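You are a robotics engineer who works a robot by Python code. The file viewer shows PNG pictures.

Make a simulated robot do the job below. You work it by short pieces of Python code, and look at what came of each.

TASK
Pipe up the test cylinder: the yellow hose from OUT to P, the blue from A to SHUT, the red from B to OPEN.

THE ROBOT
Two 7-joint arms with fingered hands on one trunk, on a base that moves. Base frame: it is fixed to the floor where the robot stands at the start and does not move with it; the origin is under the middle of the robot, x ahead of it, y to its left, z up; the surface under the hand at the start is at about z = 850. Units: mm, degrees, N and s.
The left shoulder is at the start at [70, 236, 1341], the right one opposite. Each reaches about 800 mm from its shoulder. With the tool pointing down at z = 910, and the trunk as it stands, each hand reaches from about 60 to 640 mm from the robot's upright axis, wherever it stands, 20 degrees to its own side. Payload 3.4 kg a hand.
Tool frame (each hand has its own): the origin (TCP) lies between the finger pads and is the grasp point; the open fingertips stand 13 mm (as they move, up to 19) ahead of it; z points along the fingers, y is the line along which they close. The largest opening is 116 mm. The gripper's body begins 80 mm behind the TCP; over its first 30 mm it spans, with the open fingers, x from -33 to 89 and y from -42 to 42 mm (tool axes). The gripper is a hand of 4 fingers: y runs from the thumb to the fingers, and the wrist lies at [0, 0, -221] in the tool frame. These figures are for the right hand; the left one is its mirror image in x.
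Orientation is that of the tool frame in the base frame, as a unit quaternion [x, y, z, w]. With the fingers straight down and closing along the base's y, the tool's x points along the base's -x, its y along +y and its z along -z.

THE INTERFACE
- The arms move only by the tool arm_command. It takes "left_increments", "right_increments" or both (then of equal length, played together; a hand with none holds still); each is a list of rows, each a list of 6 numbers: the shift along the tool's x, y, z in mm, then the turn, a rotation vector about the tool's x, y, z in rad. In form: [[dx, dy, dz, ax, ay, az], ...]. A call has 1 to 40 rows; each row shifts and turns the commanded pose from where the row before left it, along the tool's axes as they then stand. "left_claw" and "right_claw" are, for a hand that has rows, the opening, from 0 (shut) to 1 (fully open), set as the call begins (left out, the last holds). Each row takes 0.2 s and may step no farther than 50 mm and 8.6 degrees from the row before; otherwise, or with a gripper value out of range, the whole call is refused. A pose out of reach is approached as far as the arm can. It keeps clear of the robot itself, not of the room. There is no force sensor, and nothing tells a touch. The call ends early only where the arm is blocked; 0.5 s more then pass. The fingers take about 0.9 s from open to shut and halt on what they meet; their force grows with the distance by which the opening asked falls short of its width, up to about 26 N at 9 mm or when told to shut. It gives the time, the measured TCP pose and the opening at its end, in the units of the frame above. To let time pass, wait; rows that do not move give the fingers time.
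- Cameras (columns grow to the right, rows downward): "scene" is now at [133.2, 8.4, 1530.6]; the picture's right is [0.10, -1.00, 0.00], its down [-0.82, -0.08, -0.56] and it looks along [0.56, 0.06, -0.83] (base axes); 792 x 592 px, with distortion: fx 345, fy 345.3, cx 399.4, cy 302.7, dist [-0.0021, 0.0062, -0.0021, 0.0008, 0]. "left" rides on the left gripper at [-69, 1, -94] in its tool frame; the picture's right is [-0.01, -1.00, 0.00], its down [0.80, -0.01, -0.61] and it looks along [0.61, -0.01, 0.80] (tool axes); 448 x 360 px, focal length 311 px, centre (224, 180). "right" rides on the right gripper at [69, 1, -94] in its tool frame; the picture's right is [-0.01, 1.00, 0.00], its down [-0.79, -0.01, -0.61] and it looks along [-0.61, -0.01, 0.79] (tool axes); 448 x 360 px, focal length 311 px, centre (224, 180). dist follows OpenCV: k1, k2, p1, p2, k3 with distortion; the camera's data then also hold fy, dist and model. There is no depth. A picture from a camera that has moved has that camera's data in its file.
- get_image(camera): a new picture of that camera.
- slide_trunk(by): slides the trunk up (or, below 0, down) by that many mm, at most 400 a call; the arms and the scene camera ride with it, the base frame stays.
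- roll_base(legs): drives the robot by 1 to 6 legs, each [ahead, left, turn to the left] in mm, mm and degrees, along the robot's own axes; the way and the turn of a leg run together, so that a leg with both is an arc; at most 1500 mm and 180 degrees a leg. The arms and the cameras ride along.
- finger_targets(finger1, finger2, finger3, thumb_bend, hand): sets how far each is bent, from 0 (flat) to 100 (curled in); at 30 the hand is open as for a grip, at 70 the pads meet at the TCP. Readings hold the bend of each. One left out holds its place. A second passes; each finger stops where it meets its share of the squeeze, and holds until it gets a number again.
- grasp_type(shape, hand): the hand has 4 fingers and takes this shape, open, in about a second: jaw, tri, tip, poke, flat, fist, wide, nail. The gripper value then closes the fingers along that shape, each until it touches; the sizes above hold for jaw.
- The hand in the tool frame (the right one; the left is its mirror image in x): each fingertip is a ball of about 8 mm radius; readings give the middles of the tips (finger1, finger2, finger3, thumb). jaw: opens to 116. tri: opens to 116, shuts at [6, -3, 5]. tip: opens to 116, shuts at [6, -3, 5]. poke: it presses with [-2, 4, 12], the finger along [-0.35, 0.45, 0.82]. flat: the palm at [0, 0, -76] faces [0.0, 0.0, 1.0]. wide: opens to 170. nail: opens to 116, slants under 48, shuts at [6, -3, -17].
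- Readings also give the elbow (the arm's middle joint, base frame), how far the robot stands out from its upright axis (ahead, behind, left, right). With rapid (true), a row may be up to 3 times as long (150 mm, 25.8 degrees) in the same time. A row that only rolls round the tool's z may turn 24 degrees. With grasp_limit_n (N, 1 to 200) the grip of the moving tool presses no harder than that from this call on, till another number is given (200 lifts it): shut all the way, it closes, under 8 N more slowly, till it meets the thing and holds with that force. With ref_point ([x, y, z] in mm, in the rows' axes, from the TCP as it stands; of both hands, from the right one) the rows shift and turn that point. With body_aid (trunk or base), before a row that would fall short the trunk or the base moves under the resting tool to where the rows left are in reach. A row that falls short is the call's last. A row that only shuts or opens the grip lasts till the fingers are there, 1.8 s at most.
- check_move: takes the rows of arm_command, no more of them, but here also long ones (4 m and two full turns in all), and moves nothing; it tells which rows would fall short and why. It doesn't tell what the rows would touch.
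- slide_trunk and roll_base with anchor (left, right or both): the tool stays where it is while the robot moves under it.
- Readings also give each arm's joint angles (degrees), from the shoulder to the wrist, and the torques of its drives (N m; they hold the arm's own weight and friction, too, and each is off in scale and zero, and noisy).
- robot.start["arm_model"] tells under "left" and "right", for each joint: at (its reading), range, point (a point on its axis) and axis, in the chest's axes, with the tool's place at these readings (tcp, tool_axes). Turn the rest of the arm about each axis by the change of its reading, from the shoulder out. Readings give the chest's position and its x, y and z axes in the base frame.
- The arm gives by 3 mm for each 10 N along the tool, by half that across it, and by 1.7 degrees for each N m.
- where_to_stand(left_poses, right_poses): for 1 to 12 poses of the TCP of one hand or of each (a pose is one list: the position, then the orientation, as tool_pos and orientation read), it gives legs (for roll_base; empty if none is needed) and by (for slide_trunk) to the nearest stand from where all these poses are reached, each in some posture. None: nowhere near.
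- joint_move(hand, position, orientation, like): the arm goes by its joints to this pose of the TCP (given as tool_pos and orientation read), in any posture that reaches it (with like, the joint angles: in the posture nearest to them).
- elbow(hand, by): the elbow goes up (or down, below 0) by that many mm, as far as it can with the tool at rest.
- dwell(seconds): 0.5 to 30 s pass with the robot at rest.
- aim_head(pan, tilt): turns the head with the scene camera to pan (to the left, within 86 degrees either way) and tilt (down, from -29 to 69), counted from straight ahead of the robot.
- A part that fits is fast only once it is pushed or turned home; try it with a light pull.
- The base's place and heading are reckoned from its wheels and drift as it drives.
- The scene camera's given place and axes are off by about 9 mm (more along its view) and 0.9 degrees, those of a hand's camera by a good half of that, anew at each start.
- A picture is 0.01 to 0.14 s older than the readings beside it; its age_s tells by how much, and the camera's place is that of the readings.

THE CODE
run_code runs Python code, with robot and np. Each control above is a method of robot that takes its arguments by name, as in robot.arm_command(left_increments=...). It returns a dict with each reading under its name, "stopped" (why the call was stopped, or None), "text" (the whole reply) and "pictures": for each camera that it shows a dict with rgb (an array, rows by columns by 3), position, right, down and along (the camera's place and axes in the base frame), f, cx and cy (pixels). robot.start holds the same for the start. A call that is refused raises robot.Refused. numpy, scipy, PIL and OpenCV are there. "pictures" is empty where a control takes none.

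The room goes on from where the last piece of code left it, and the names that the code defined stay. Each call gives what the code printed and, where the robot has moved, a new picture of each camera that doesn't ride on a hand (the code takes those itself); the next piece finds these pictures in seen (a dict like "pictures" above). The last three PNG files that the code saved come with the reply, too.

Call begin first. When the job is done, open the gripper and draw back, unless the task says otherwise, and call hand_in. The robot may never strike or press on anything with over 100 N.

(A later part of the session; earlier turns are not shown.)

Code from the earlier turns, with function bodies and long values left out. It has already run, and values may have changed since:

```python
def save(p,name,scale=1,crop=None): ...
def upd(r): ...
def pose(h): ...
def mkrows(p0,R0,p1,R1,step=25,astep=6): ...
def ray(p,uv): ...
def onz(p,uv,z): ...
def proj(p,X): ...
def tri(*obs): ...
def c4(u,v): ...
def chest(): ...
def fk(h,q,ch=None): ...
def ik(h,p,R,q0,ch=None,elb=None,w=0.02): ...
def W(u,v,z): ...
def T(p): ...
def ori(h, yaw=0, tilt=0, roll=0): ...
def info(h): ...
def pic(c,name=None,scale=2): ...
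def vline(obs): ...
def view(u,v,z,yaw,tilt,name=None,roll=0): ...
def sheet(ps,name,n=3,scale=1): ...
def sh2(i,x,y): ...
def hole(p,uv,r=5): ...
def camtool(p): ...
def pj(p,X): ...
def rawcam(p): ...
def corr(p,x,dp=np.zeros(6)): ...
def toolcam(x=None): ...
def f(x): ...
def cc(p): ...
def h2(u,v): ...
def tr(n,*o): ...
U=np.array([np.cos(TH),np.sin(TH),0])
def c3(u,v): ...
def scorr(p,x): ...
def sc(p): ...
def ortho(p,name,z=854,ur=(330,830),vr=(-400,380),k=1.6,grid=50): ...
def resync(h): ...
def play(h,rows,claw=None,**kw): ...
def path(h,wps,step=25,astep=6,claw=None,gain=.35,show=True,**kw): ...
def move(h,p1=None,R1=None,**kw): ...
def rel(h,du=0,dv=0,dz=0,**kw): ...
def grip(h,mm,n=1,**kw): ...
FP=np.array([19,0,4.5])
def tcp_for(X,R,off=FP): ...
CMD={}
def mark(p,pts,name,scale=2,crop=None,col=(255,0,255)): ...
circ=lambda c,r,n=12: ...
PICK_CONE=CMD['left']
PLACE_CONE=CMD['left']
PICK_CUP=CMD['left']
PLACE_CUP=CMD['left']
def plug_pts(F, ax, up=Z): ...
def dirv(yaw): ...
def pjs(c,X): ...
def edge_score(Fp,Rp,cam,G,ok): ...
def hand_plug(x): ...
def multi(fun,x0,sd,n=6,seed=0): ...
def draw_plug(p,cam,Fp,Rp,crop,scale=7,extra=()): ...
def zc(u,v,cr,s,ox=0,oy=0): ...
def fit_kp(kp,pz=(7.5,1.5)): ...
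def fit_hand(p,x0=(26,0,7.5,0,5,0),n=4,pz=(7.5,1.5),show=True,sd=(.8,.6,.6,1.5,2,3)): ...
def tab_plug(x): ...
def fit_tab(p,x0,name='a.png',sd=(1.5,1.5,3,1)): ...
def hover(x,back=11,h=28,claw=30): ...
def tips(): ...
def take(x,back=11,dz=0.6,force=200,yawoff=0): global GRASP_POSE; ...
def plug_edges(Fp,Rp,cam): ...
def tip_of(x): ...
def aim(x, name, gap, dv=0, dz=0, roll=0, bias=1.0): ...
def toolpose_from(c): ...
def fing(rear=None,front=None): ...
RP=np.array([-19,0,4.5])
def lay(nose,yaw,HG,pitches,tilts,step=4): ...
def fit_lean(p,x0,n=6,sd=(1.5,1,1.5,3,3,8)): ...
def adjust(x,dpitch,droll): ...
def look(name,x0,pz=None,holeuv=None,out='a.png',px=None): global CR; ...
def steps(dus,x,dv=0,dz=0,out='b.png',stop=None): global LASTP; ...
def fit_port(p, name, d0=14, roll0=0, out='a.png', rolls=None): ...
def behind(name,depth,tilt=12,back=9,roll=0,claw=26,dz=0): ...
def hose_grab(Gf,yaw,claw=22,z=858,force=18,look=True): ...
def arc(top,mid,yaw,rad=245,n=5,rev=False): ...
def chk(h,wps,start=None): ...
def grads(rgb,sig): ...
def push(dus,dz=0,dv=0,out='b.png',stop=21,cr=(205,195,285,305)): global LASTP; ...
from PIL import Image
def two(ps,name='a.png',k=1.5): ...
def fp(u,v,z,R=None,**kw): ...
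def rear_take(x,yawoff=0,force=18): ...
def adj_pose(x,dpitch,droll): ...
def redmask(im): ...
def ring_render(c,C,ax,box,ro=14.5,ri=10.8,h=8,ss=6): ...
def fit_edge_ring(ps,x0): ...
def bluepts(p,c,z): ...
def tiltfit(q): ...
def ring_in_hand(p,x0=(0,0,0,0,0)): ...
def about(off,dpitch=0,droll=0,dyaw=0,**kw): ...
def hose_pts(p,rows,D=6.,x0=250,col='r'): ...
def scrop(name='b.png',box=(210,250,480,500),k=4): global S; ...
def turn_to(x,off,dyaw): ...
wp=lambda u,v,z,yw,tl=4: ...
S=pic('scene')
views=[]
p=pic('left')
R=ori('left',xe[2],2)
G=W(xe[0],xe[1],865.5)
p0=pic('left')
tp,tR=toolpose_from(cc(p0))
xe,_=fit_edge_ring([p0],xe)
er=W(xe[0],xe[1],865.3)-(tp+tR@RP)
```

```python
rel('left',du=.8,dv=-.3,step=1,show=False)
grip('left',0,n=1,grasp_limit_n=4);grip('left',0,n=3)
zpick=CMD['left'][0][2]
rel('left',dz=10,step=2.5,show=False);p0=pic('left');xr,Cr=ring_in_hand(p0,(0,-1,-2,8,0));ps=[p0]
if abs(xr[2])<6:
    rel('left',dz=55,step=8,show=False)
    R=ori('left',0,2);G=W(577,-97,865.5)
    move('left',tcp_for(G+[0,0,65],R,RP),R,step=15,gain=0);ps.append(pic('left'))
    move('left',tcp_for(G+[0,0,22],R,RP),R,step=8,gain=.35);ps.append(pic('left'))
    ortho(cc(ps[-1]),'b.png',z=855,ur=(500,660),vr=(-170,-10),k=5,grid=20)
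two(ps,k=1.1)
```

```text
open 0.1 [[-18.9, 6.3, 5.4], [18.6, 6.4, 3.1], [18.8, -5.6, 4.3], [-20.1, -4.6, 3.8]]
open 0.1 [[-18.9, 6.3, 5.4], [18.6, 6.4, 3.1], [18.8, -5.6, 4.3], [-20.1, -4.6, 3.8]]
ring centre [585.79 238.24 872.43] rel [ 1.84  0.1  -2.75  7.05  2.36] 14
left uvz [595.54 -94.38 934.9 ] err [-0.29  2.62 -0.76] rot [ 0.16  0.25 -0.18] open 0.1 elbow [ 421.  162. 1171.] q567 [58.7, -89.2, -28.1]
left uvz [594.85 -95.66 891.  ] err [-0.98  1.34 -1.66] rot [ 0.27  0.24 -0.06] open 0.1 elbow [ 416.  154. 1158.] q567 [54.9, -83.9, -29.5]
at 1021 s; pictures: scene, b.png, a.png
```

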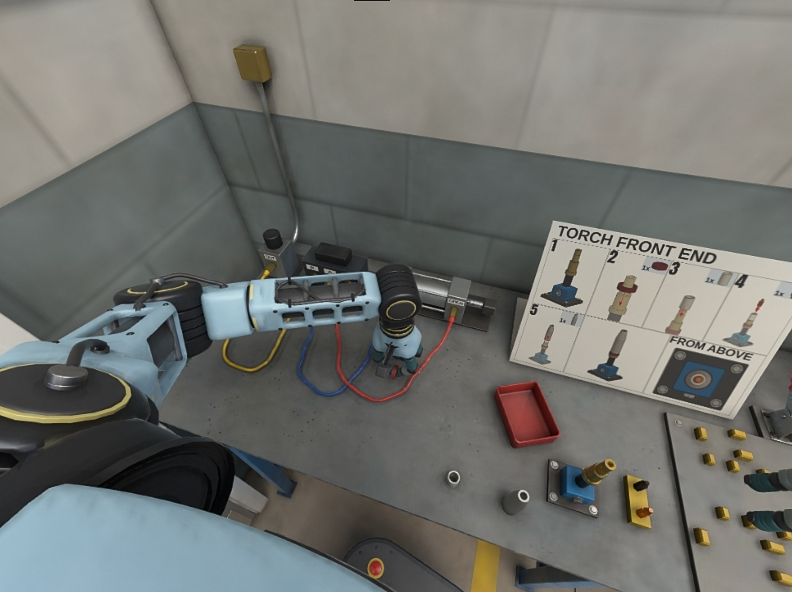

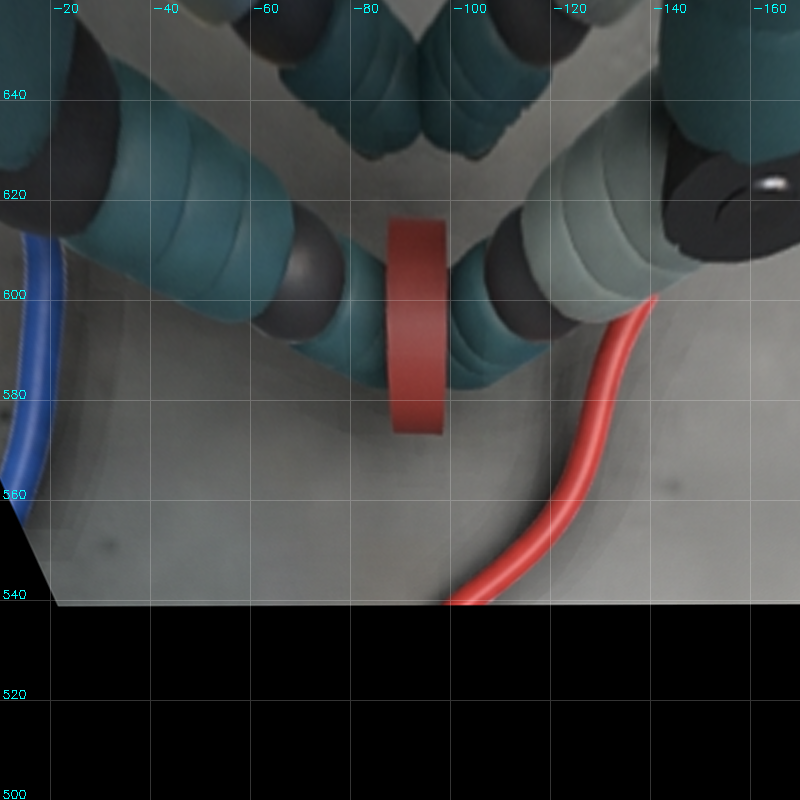

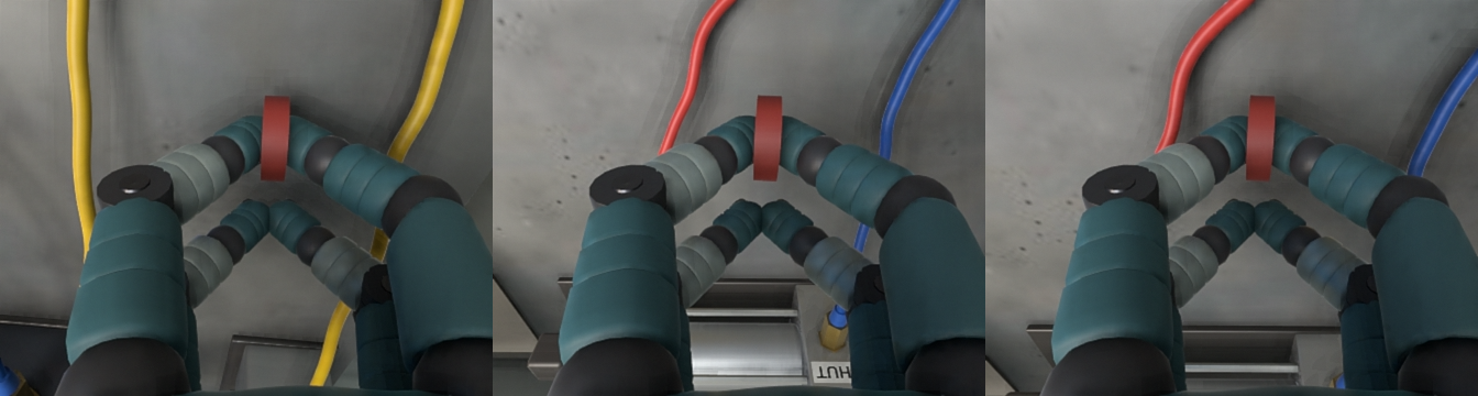

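```python
rel('left',dv=1,dz=zpick+5-CMD['left'][0][2],step=4,show=False);rel('left',dz=-5,step=1.5)
grip('left',6,n=1,grasp_limit_n=3);grip('left',14);grip('left',22);p0=pic('left')
rel('left',dz=45,step=6);p1=pic('left')
xe,_=fit_edge_ring([p0,p1],[577,-95,0.]);print(xe,_);two([p0,p1])
```

```text
left uvz [595.64 -94.4  869.9 ] err [ 0.15  1.13 -0.76] rot [ 0.17  0.16 -0.04] open 0.1 elbow [ 414.  149. 1150.] q567 [53.2, -81.2, -30.5]
open 6.6 [[-19.2, 10.5, 4.9], [19.2, 10.0, 4.4], [18.6, -11.1, 3.8], [-19.0, -11.0, 4.6]]
open 14.3 [[-18.8, 14.1, 4.5], [18.8, 14.7, 3.7], [19.4, -15.4, 5.7], [-19.1, -15.3, 3.3]]
open 21.7 [[-19.4, 19.1, 4.9], [18.5, 19.0, 3.9], [18.6, -17.9, 4.6], [-18.1, -19.3, 5.3]]
left uvz [594.73 -95.73 914.6 ] err [-0.76 -0.2  -1.06] rot [ 0.06  0.17 -0.04] open 22.4 elbow [ 420.  158. 1163.] q567 [56.7, -86.9, -29.0]
[574.72 -95.03  -0.09] 105.40791143825639
at 1028 s; pictures: scene, a.png
```

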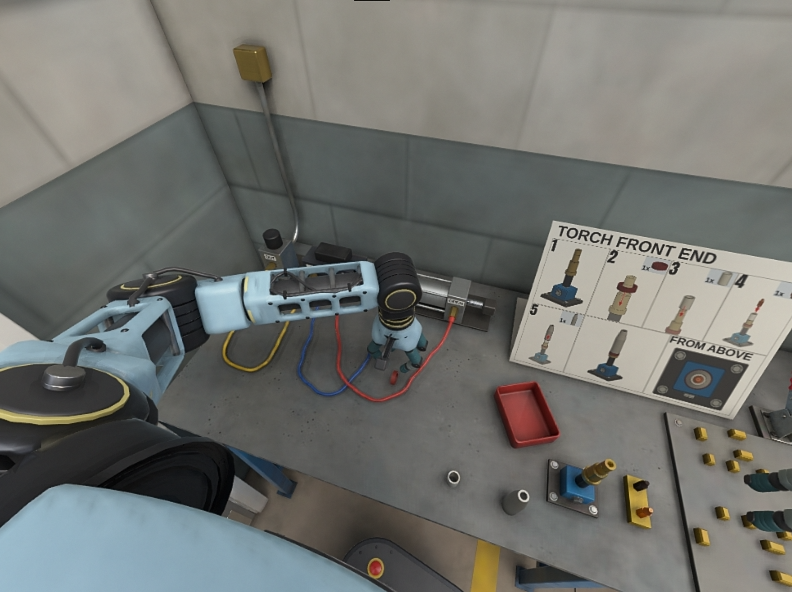

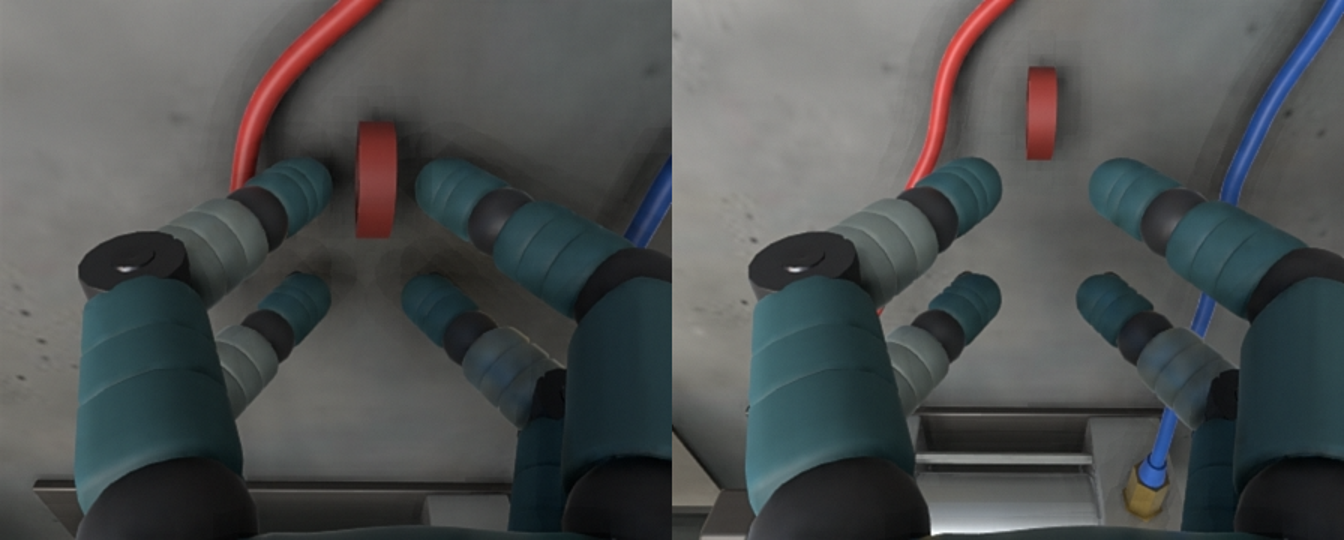

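```python
R=ori('left',-90,8);G=W(xe[0],xe[1]-18,876.5)
move('left',tcp_for(G+[0,0,40],R,RP),R,step=10,astep=7,claw=0.0,grasp_limit_n=3)
move('left',tcp_for(G,R,RP),R,step=6);ps=[pic('left')]
rel('left',dv=10,step=1.5);ps.append(pic('left'))
rel('left',dv=6,step=1.5);ps.append(pic('left'));two(ps,k=1.1)
```

```text
left uvz [ 577.52 -128.78  922.7 ] err [ 2.79  2.44 -0.9 ] rot [ 0.33  0.01 -0.29] open 0.0 elbow [ 427.  165. 1183.] q567 [64.8, -78.1, -115.2]
left uvz [ 576.98 -130.71  883.1 ] err [ 2.26  0.51 -0.5 ] rot [ 0.51  0.17 -0.06] open 0.0 elbow [ 422.  155. 1166.] q567 [61.5, -73.7, -116.4]
left uvz [ 573.64 -120.43  883.4 ] err [-1.87  0.61 -0.03] rot [-0.   -0.02 -0.12] open 0.0 elbow [ 421.  163. 1171.] q567 [62.0, -73.0, -117.2]
left uvz [ 575.85 -116.52  883.9 ] err [ 0.33 -1.48  0.47] rot [-0.   -0.02 -0.12] open 0.0 elbow [ 417.  169. 1174.] q567 [62.3, -72.7, -117.8]
at 1036 s; pictures: scene, a.png
```

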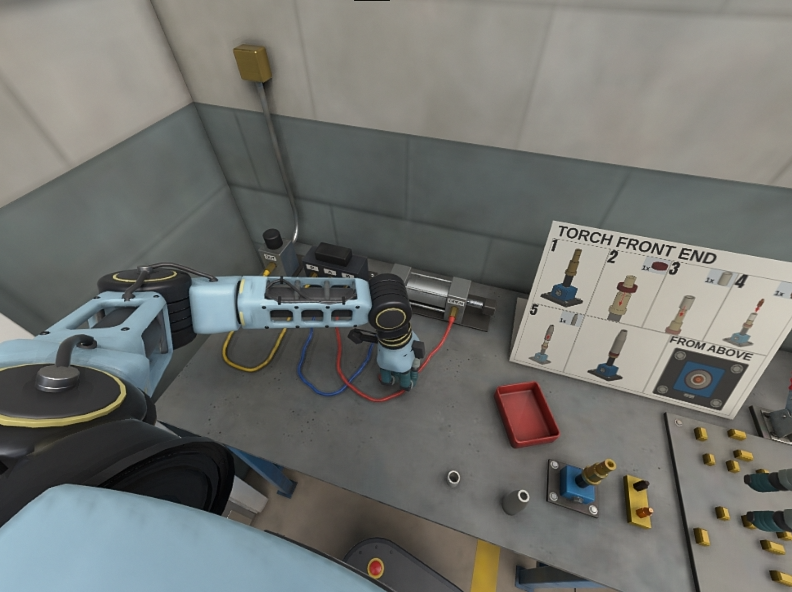

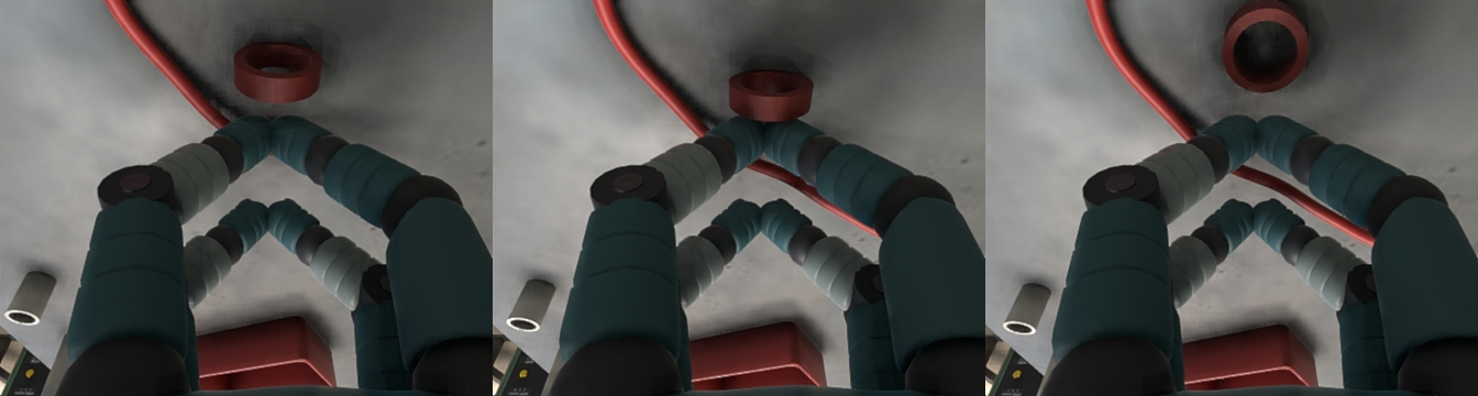

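```python
rel('left',dz=55,step=10,show=False)
R=ori('left',0,0)
move('left',W(590,-75,945),R,step=20,astep=7,claw=1.0);pr=pic('left')
ortho(cc(pr),'c.png',z=858,ur=(510,630),vr=(-140,-20),k=5,grid=20)
VV=[]
for uu,vv in[(640,0),(640,70),(590,110),(590,180)]:
    move('left',W(uu,vv,965),R,step=25,show=False);VV.append(pic('left'))
def hose_line(p,col,us,z):
    a=p['rgb'].astype(int);c=cc(p)
    m={'r':(a[...,0]>a[...,1]+60)&(a[...,0]>a[...,2]+60)&(a[...,1]<.55*a[...,0]),'b':a[...,2]>a[...,0]+55,'y':(a[...,0]>a[...,2]+85)&(a[...,1]>.65*a[...,0])}[col]
    if col=='b':m&=a[...,2]>a[...,1]+30
    ys,xs=np.nonzero(m);o=c['position'];D=np.array([ray(c,np.array([x_,y_],float))[1] for x_,y_ in zip(xs,ys)]);return o,D
def hose_at(pa,pb,col,u,vr):
    A=hose_line(pa,col,0,0);B=hose_line(pb,col,0,0);best=[]
    for z in np.arange(850,910,1.):
        vs=[]
        for o,D in(A,B):
            P=o+D*((z-o[2])/D[:,2])[:,None];uu=P@U;vv=P@W(0,1,0);k=(abs(uu-u)<3)&(vv>vr[0])&(vv<vr[1]);vs.append(vv[k].mean() if k.sum()>4 else np.nan)
        if np.isfinite(vs).all():best.append((abs(vs[0]-vs[1]),z,np.mean(vs)))
    return np.round(min(best),1) if best else None
for u_ in(620,640,660,680):print('red',u_,hose_at(VV[0],VV[1],'r',u_,(10,110)),'blue R',hose_at(VV[0],VV[1],'b',u_,(-70,10)))
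for u_ in(560,575,590,605):print(u_,'blue L',hose_at(VV[2],VV[3],'b',u_,(70,150)),'yellow',hose_at(VV[2],VV[3],'y',u_,(150,220)))
two(VV,k=.85)
```

```text
left uvz [588.28 -75.03 945.  ] err [-1.72 -0.03  0.  ] rot [-0.01 -0.11  0.16] open 115.9 elbow [ 416.  179. 1183.] q567 [63.1, -89.2, -29.1]
red 620 [  0.  884.   45.5] blue R [  0.  881.  -28.6]
red 640 [  0.2 890.   58. ] blue R [  0.1 886.  -30.3]
red 660 [  0.  894.   65.9] blue R [ 10.2 860.  -39.7]
red 680 [  0.1 899.   71.8] blue R None
560 blue L [  0.1 861.  106.2] yellow [  0.1 863.  173.4]
575 blue L [  0.1 865.  110.2] yellow [  0.  867.  173.3]
590 blue L [  0.1 868.  111. ] yellow [  0.1 871.  173.3]
605 blue L [  0.1 873.  109.9] yellow [  0.1 876.  172.2]
at 1046 s; pictures: scene, c.png, a.png
```

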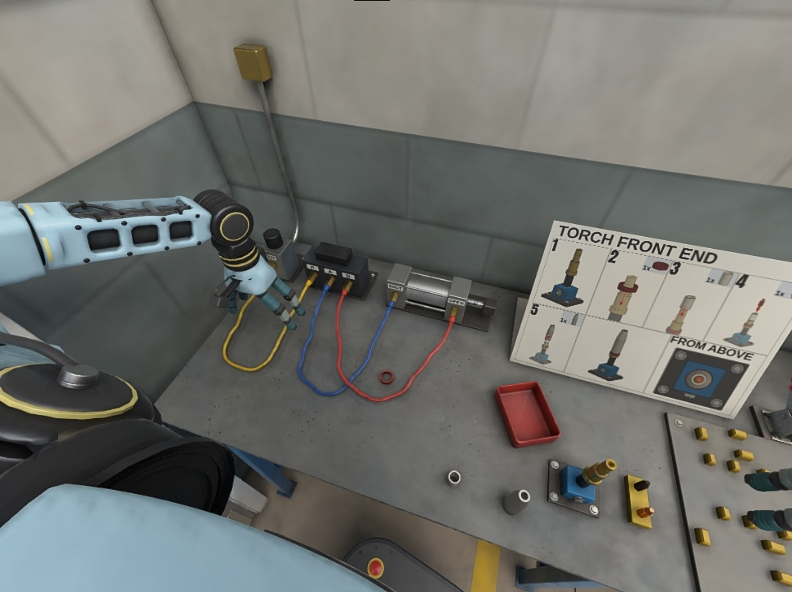

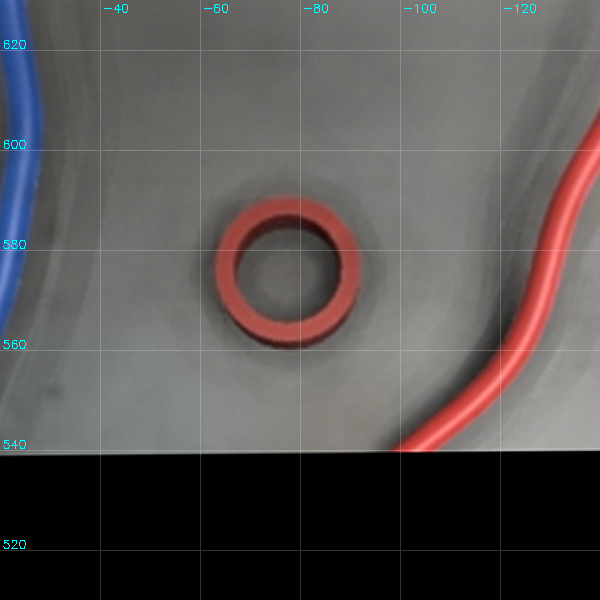

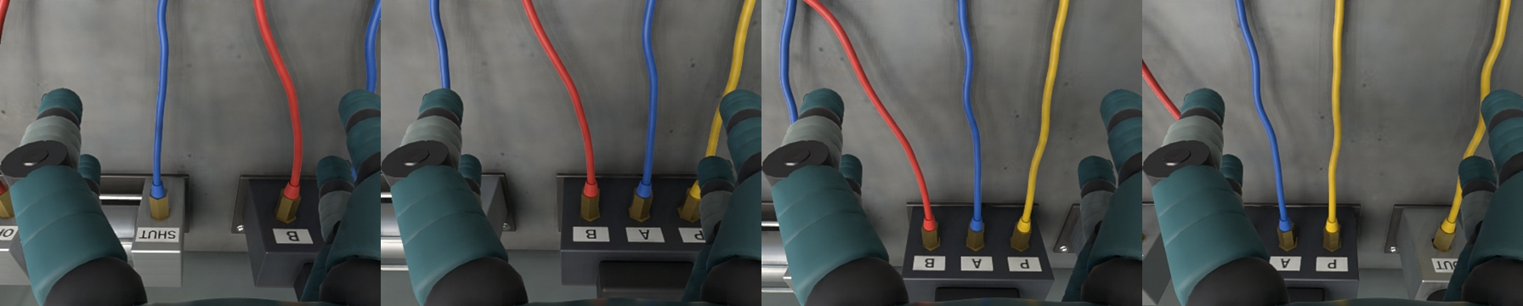

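```python
R=ori('left',0,0)
wps=[(W(540,-60,990),R),(tcp_for(W(424,-250,950),R),R),(tcp_for(W(424,-250,905),R),R)]
chk('left',wps)
path('left',wps[:2],step=25,claw=40/116);pA=pic('left')
move('left',*wps[2],step=10);pB=pic('left');two([pA,pB])
ortho(cc(pA),'b.png',z=877,ur=(394,454),vr=(-280,-220),k=10,grid=10)
ortho(cc(pB),'c.png',z=877,ur=(394,454),vr=(-280,-220),k=10,grid=10)
```

```text
3 every row is in reach
left fingertips at the last pose, as now bent (base frame): [[445.0, -224.0, 906.0], [482.0, -216.0, 905.0], [453.0, -87.0, 905.0], [416.0, -96.0, 906.0]]
left uvz [ 403.64 -250.94  956.3 ] err [-1.36 -0.94  1.8 ] rot [ 0.2  -0.25  0.05] open 40.8 elbow [ 445.   46. 1118.] q567 [50.3, -104.3, 12.6]
left uvz [ 403.3  -251.07  911.2 ] err [-1.7  -1.07  1.7 ] rot [0.13 0.1  0.05] open 40.8 elbow [ 434.   54. 1116.] q567 [45.3, -97.6, 9.8]
at 1052 s; pictures: scene, a.png, b.png, c.png
```

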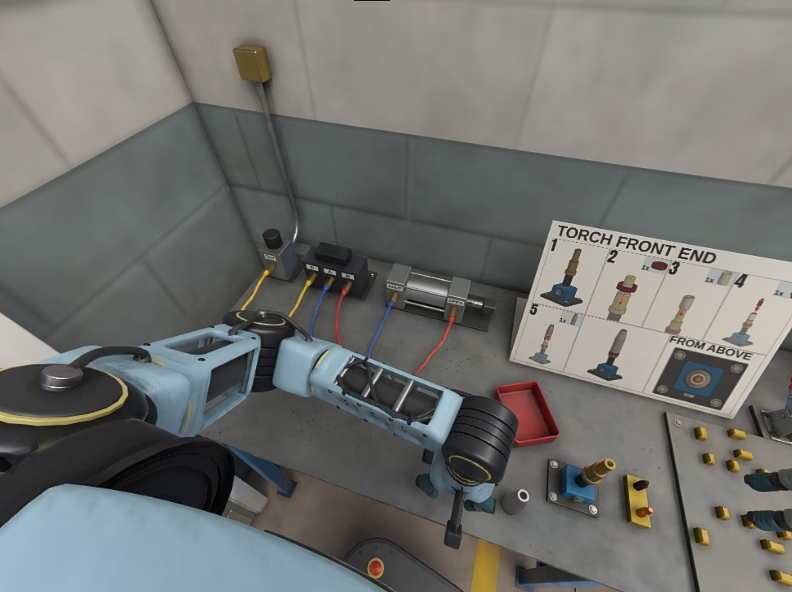

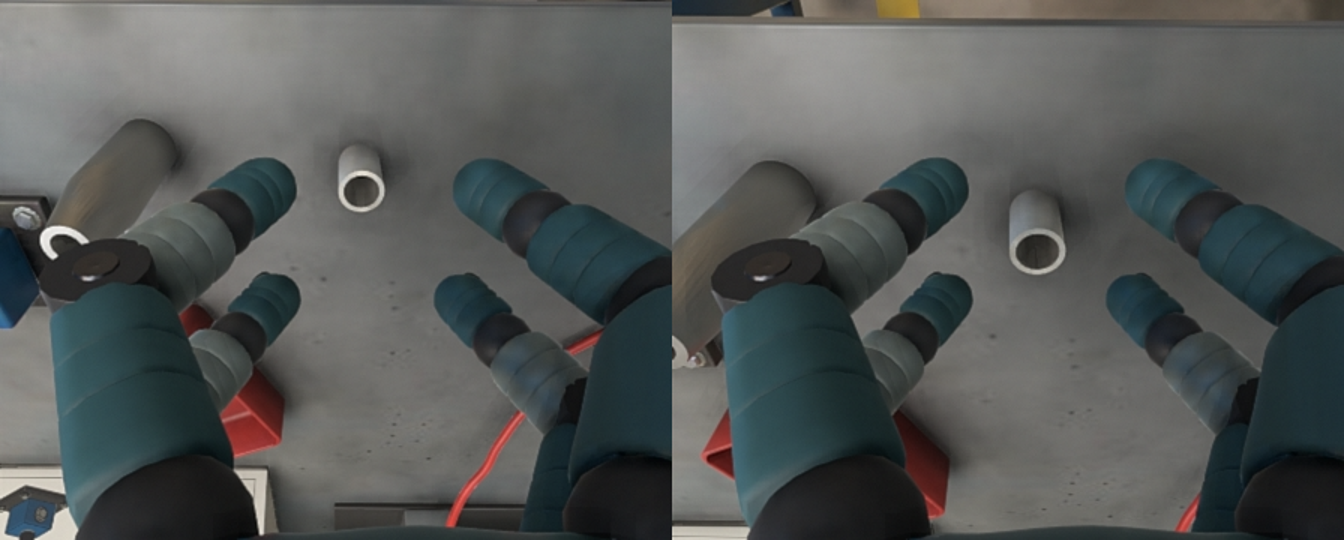

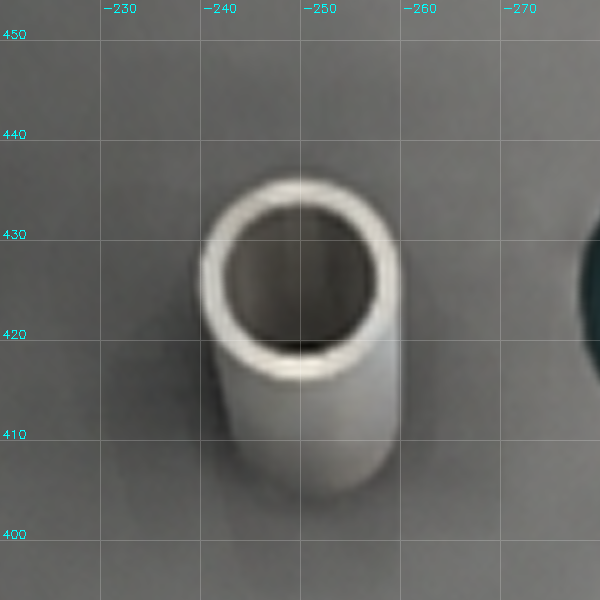

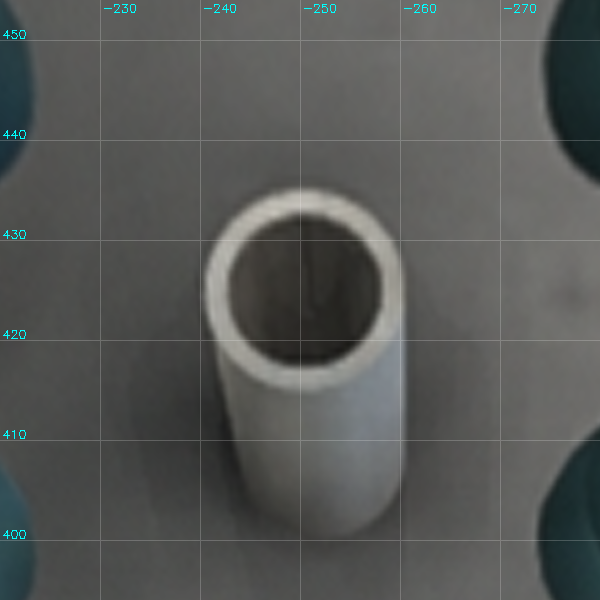

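```python
G=W(424.8,-250.3,868.5)
move('left',tcp_for(G+[0,0,14],R),R,step=8,claw=36/116)
move('left',tcp_for(G,R),R,step=4,gain=0);p0=pic('left')
tp,tR=toolpose_from(cc(p0));print('front pair',T(tp+tR@FP))
ortho(cc(p0),'b.png',z=877,ur=(394,454),vr=(-280,-220),k=10,grid=10);two([p0],k=2)
```

```text
left uvz [ 406.64 -250.79  889.1 ] err [ 0.84 -0.49  2.1 ] rot [0.05 0.46 0.05] open 36.2 elbow [ 428.   56. 1110.] q567 [43.4, -94.2, 8.2]
left uvz [ 405.51 -249.41  872.3 ] err [-0.29  0.89 -0.7 ] rot [0.05 0.46 0.05] open 36.2 elbow [ 426.   56. 1105.] q567 [42.0, -92.0, 7.4]
front pair [ 424.64 -250.25  867.9 ]
at 1055 s; pictures: scene, b.png, a.png
```

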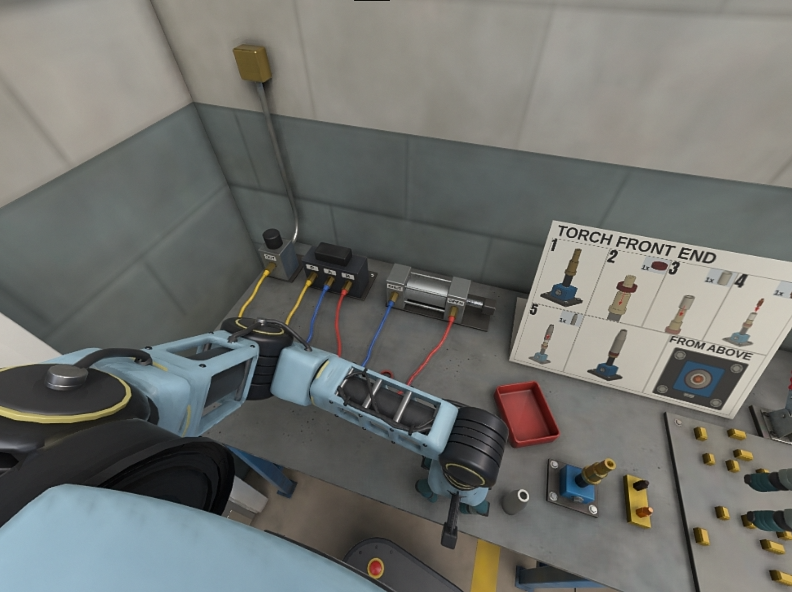

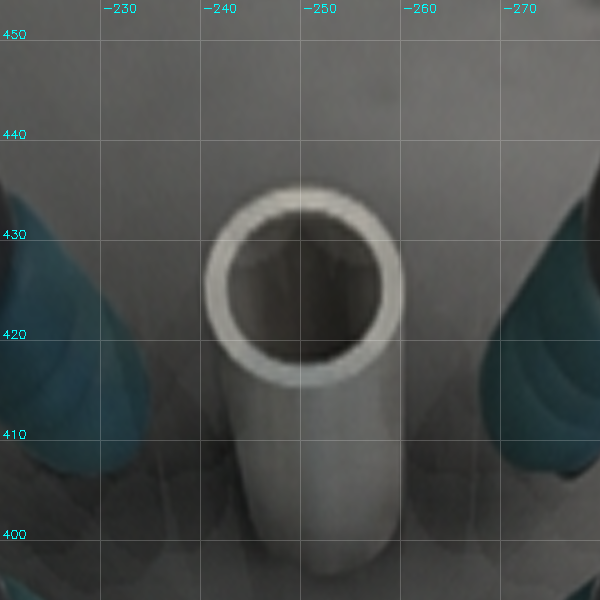

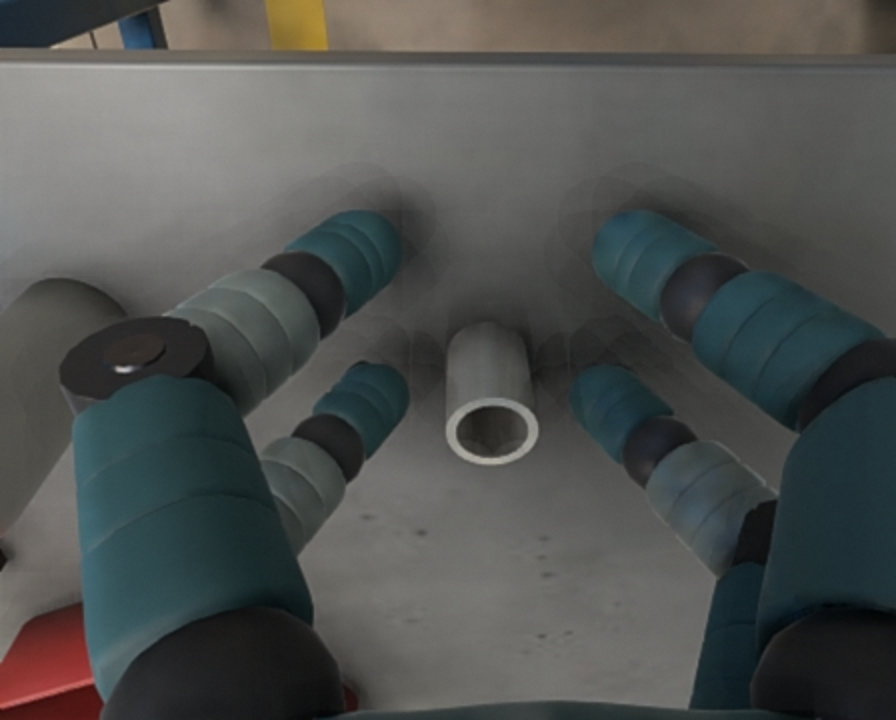

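```python
rel('left',du=.4,step=1,show=False)
grip('left',0,n=1,grasp_limit_n=5);grip('left',0,n=3,grasp_limit_n=8);ps=[pic('left')];ZCUP=CMD['left'][0][2]
rel('left',dz=8,step=2);ps.append(pic('left'))
robot.dwell(seconds=4);ps.append(pic('left'));print(tips())
def crops(ps,box,name='a.png',k=4):Image.fromarray(np.hstack([np.array(Image.fromarray(q['rgb'][box[1]:box[3],box[0]:box[2]]).resize(((box[2]-box[0])*k,(box[3]-box[1])*k),Image.BICUBIC)) for q in ps])).save(name)
crops(ps,(190,140,305,260))
```

```text
open 2.6 [[-18.5, 8.0, 4.8], [19.6, 13.3, 3.5], [19.7, -18.7, 4.5], [-18.5, -4.1, 3.9]]
open 2.5 [[-19.2, 8.2, 4.0], [19.0, 13.2, 3.5], [18.9, -16.3, 3.0], [-18.1, -2.8, 4.4]]
left uvz [ 407.32 -250.02  882.  ] err [1.12 0.28 1.  ] rot [0.05 0.46 0.05] open 2.5 elbow [ 428.   58. 1106.] q567 [42.8, -93.2, 7.7]
[[-19.2, 8.2, 4.0], [19.0, 13.2, 3.5], [18.9, -16.3, 3.0], [-18.1, -2.8, 4.4]]
at 1064 s; pictures: scene, a.png
```

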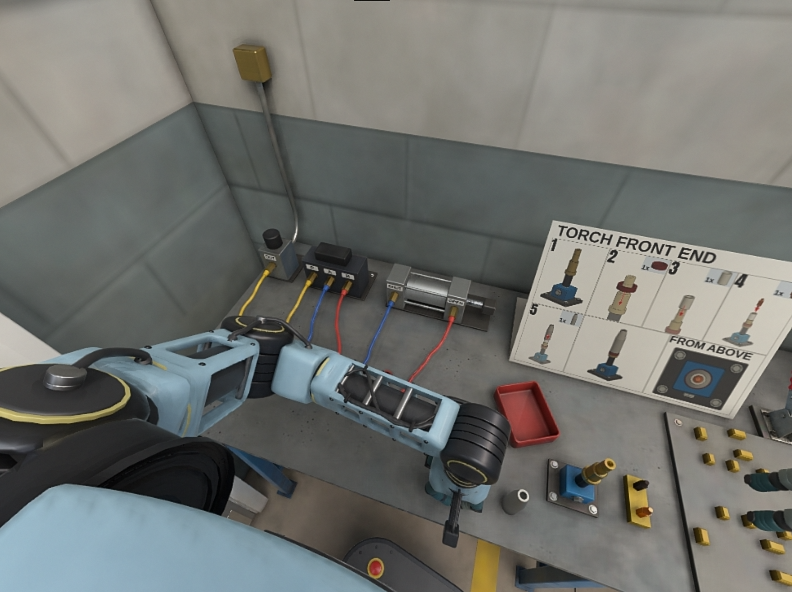

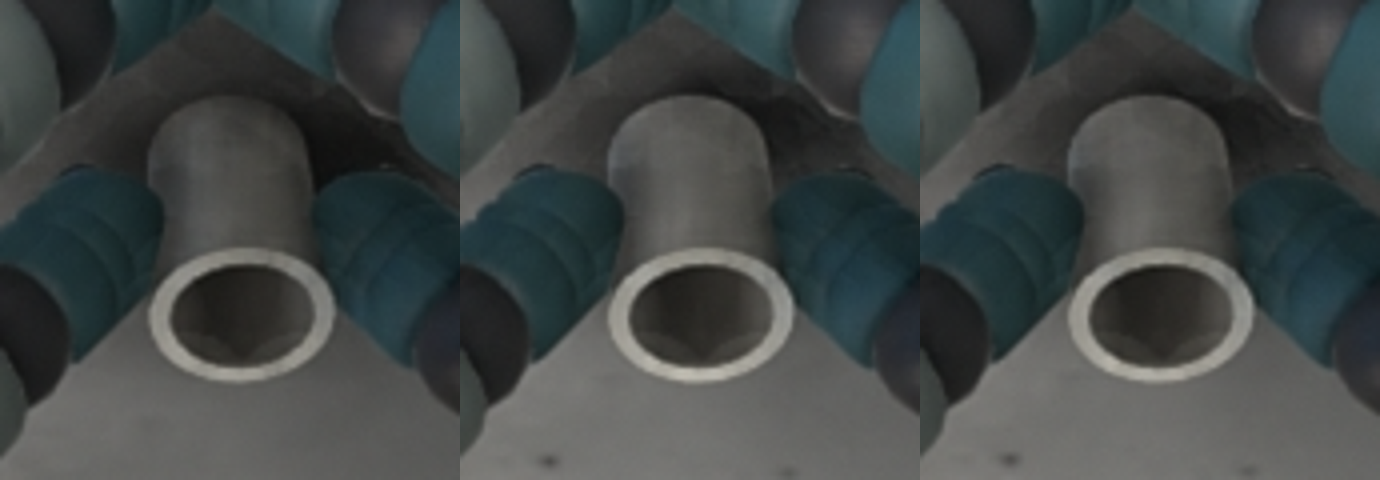

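```python
R=CMD['left'][1]
wps=[(tcp_for(W(*q),R),R) for q in[(440,-240,895),(490,-120,898),(520,60,898),(545,141,898),(572,141,890)]]
chk('left',wps)
path('left',wps[:2],step=12,gain=0);ps=[pic('left')];print(tips())
path('left',wps[2:],step=12,gain=.35);ps.append(pic('left'));print(tips())
crops(ps,(190,140,305,260),'b.png');two([ps[-1]],k=2)
```

```text
5 every row is in reach
left fingertips at the last pose, as now bent (base frame): [[493.0, 247.0, 890.0], [531.0, 250.0, 890.0], [524.0, 280.0, 890.0], [490.0, 258.0, 890.0]]
left uvz [ 468.44 -118.47  904.1 ] err [-2.56  1.53  1.6 ] rot [ 0.11 -0.01 -0.18] open 2.5 elbow [ 406.  175. 1172.] q567 [51.8, -84.9, -7.6]
[[-19.2, 8.2, 4.0], [19.0, 13.2, 3.5], [18.9, -16.3, 3.0], [-18.1, -2.8, 4.4]]
left uvz [553.51 142.87 893.8 ] err [ 0.51  1.87 -0.7 ] rot [ 0.    0.   -0.18] open 2.5 elbow [ 326.  259. 1284.] q567 [77.7, -57.8, -56.1]
[[-19.2, 8.2, 4.0], [19.0, 13.2, 3.5], [18.9, -16.3, 3.0], [-18.1, -2.8, 4.4]]
at 1073 s; pictures: scene, b.png, a.png
```

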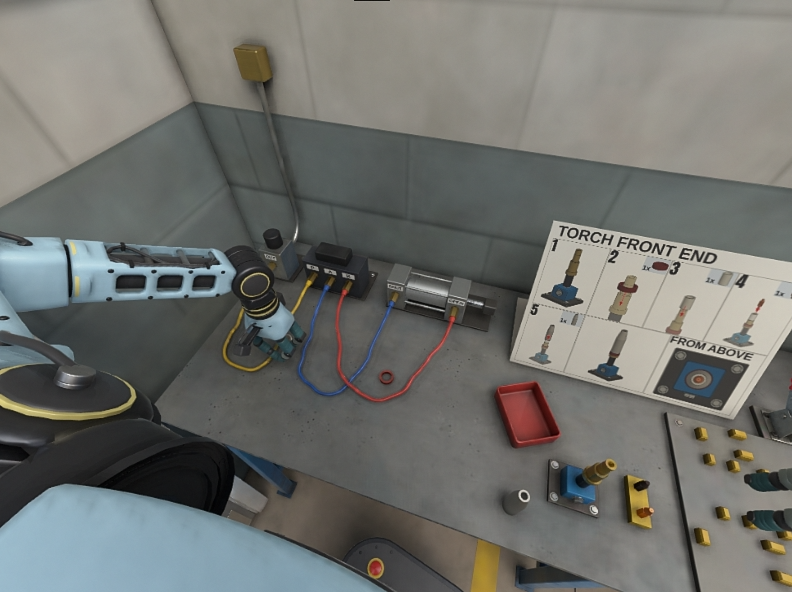

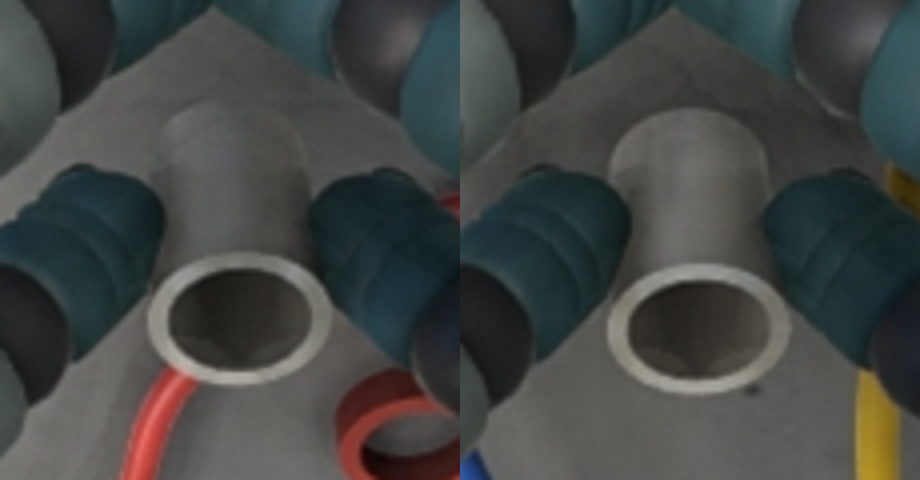

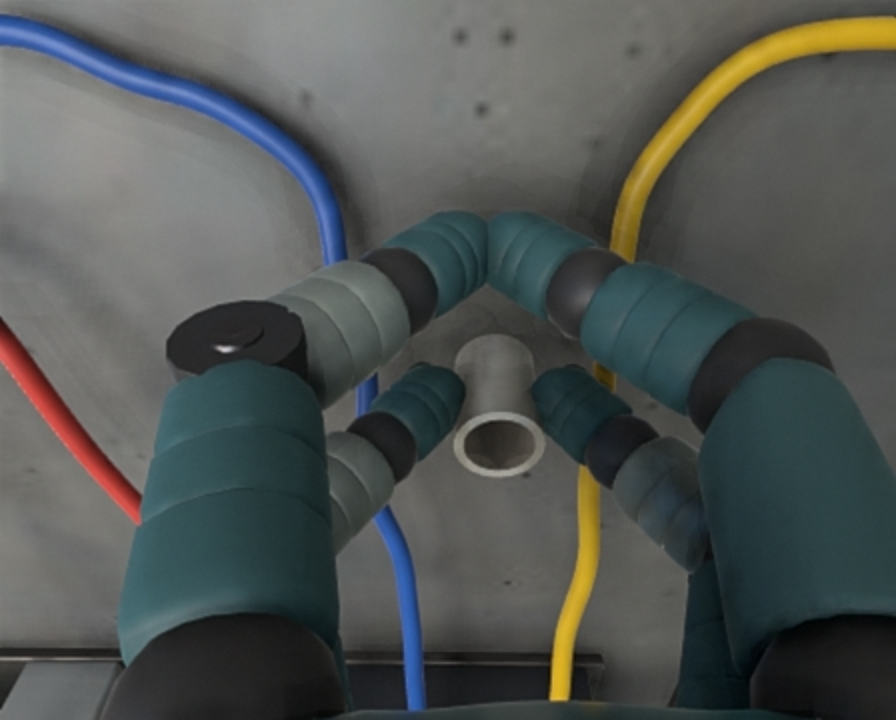

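```python
p_,R_=CMD['left']
path('left',[(np.r_[(p_+W(0,-1.5,0))[:2],ZCUP+3],R_)],step=6,gain=0,show=False,grasp_limit_n=5)
rel('left',dz=-3.2,step=1.6);ps=[pic('left')]
grip('left',18,n=1,grasp_limit_n=3);ps.append(pic('left'))
grip('left',26);ps.append(pic('left'))
crops(ps,(180,140,315,260),'b.png',3);two([ps[-1]],k=2)
```

```text
left uvz [552.96 140.43 872.  ] err [-0.22  0.28 -0.8 ] rot [ 0.    0.   -0.12] open 0.9 elbow [ 334.  257. 1271.] q567 [75.7, -55.8, -55.6]
open 17.9 [[-19.0, 16.5, 4.9], [19.1, 18.2, 5.3], [18.6, -17.0, 5.1], [-19.5, -17.4, 3.8]]
open 25.2 [[-19.6, 20.4, 4.6], [18.5, 21.3, 5.5], [19.4, -20.8, 5.4], [-19.0, -20.6, 4.2]]
at 1078 s; pictures: scene, b.png, a.png
```

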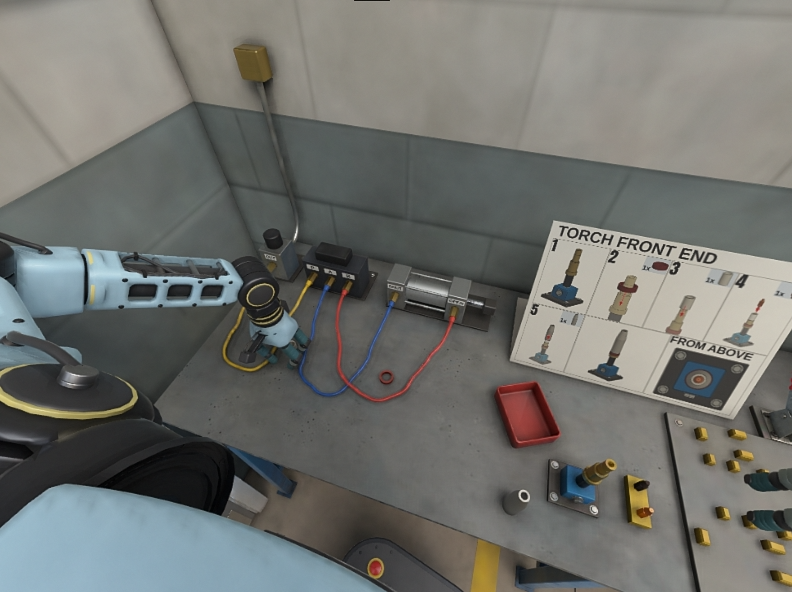

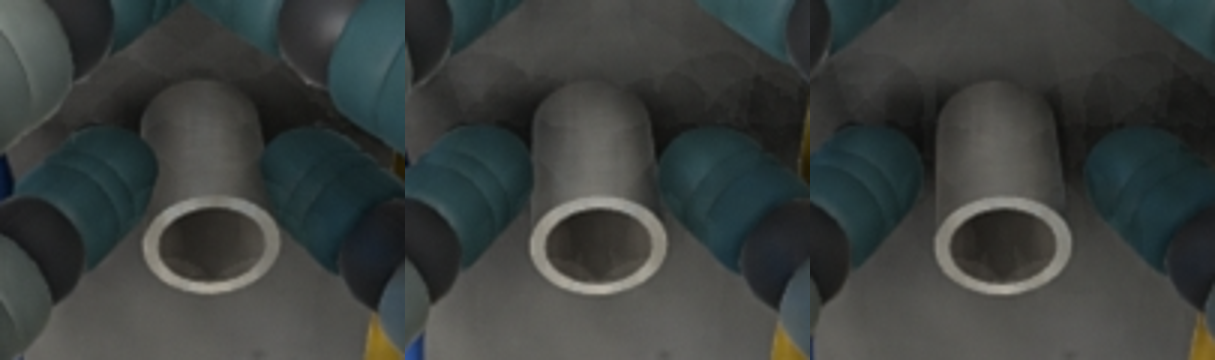

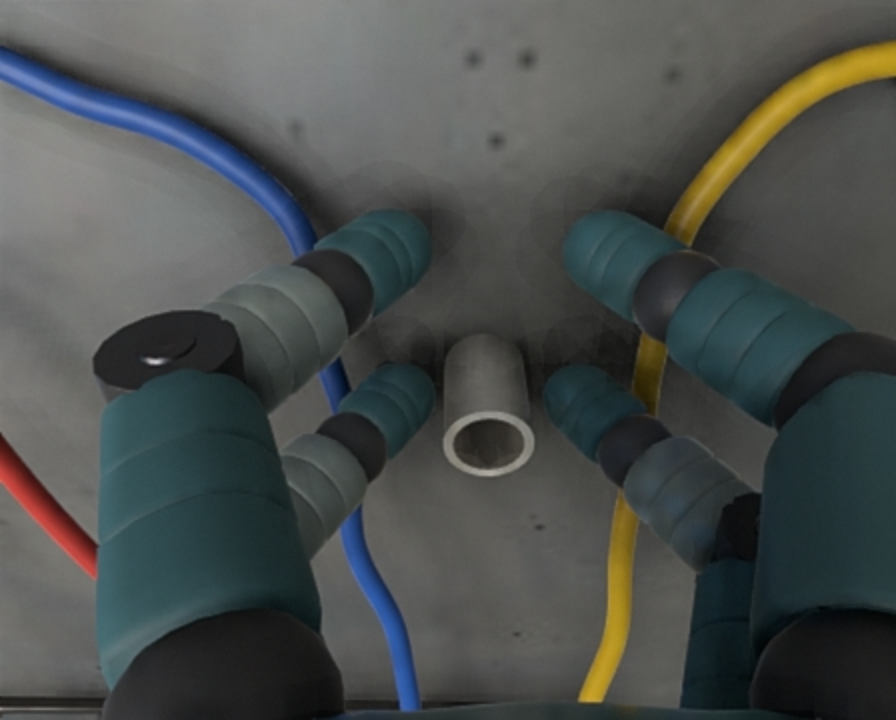

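```python
rel('left',du=-4,dv=-.5,dz=22,step=3,show=False);rel('left',dz=50,step=10,show=False)
p=pic('left');ortho(cc(p),'c.png',z=877,ur=(530,630),vr=(95,195),k=6,grid=10)
R=ori('left',0,0)
wps=[(W(520,-60,990),R),(tcp_for(W(420,-350,985),R),R),(tcp_for(W(417,-350,950),R),R)]
chk('left',wps)
path('left',wps[:2],step=25,claw=52/116);pA=pic('left')
move('left',*wps[2],step=10);pB=pic('left')
ortho(cc(pA),'a.png',z=930,ur=(385,445),vr=(-380,-320),k=10,grid=10);ortho(cc(pB),'b.png',z=930,ur=(385,445),vr=(-380,-320),k=10,grid=10)
Image.fromarray(np.hstack([np.array(Image.open('a.png').convert('RGB')),np.array(Image.open('b.png').convert('RGB'))])).save('b.png');two([pA,pB])
```

```text
3 every row is in reach
left fingertips at the last pose, as now bent (base frame): [[450.0, -279.0, 950.0], [487.0, -271.0, 950.0], [478.0, -230.0, 949.0], [441.0, -238.0, 950.0]]
left uvz [ 401.   -351.37  991.  ] err [-0.   -1.37  1.5 ] rot [ 0.24  0.09 -0.18] open 51.7 elbow [ 476.  -58. 1171.] q567 [62.4, -100.3, 19.8]
left uvz [ 398.55 -350.42  954.5 ] err [ 0.55 -0.42  0.  ] rot [ 0.13  0.1  -0.18] open 51.7 elbow [ 469.  -55. 1159.] q567 [58.6, -96.2, 18.8]
at 1088 s; pictures: scene, c.png, b.png, a.png
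```

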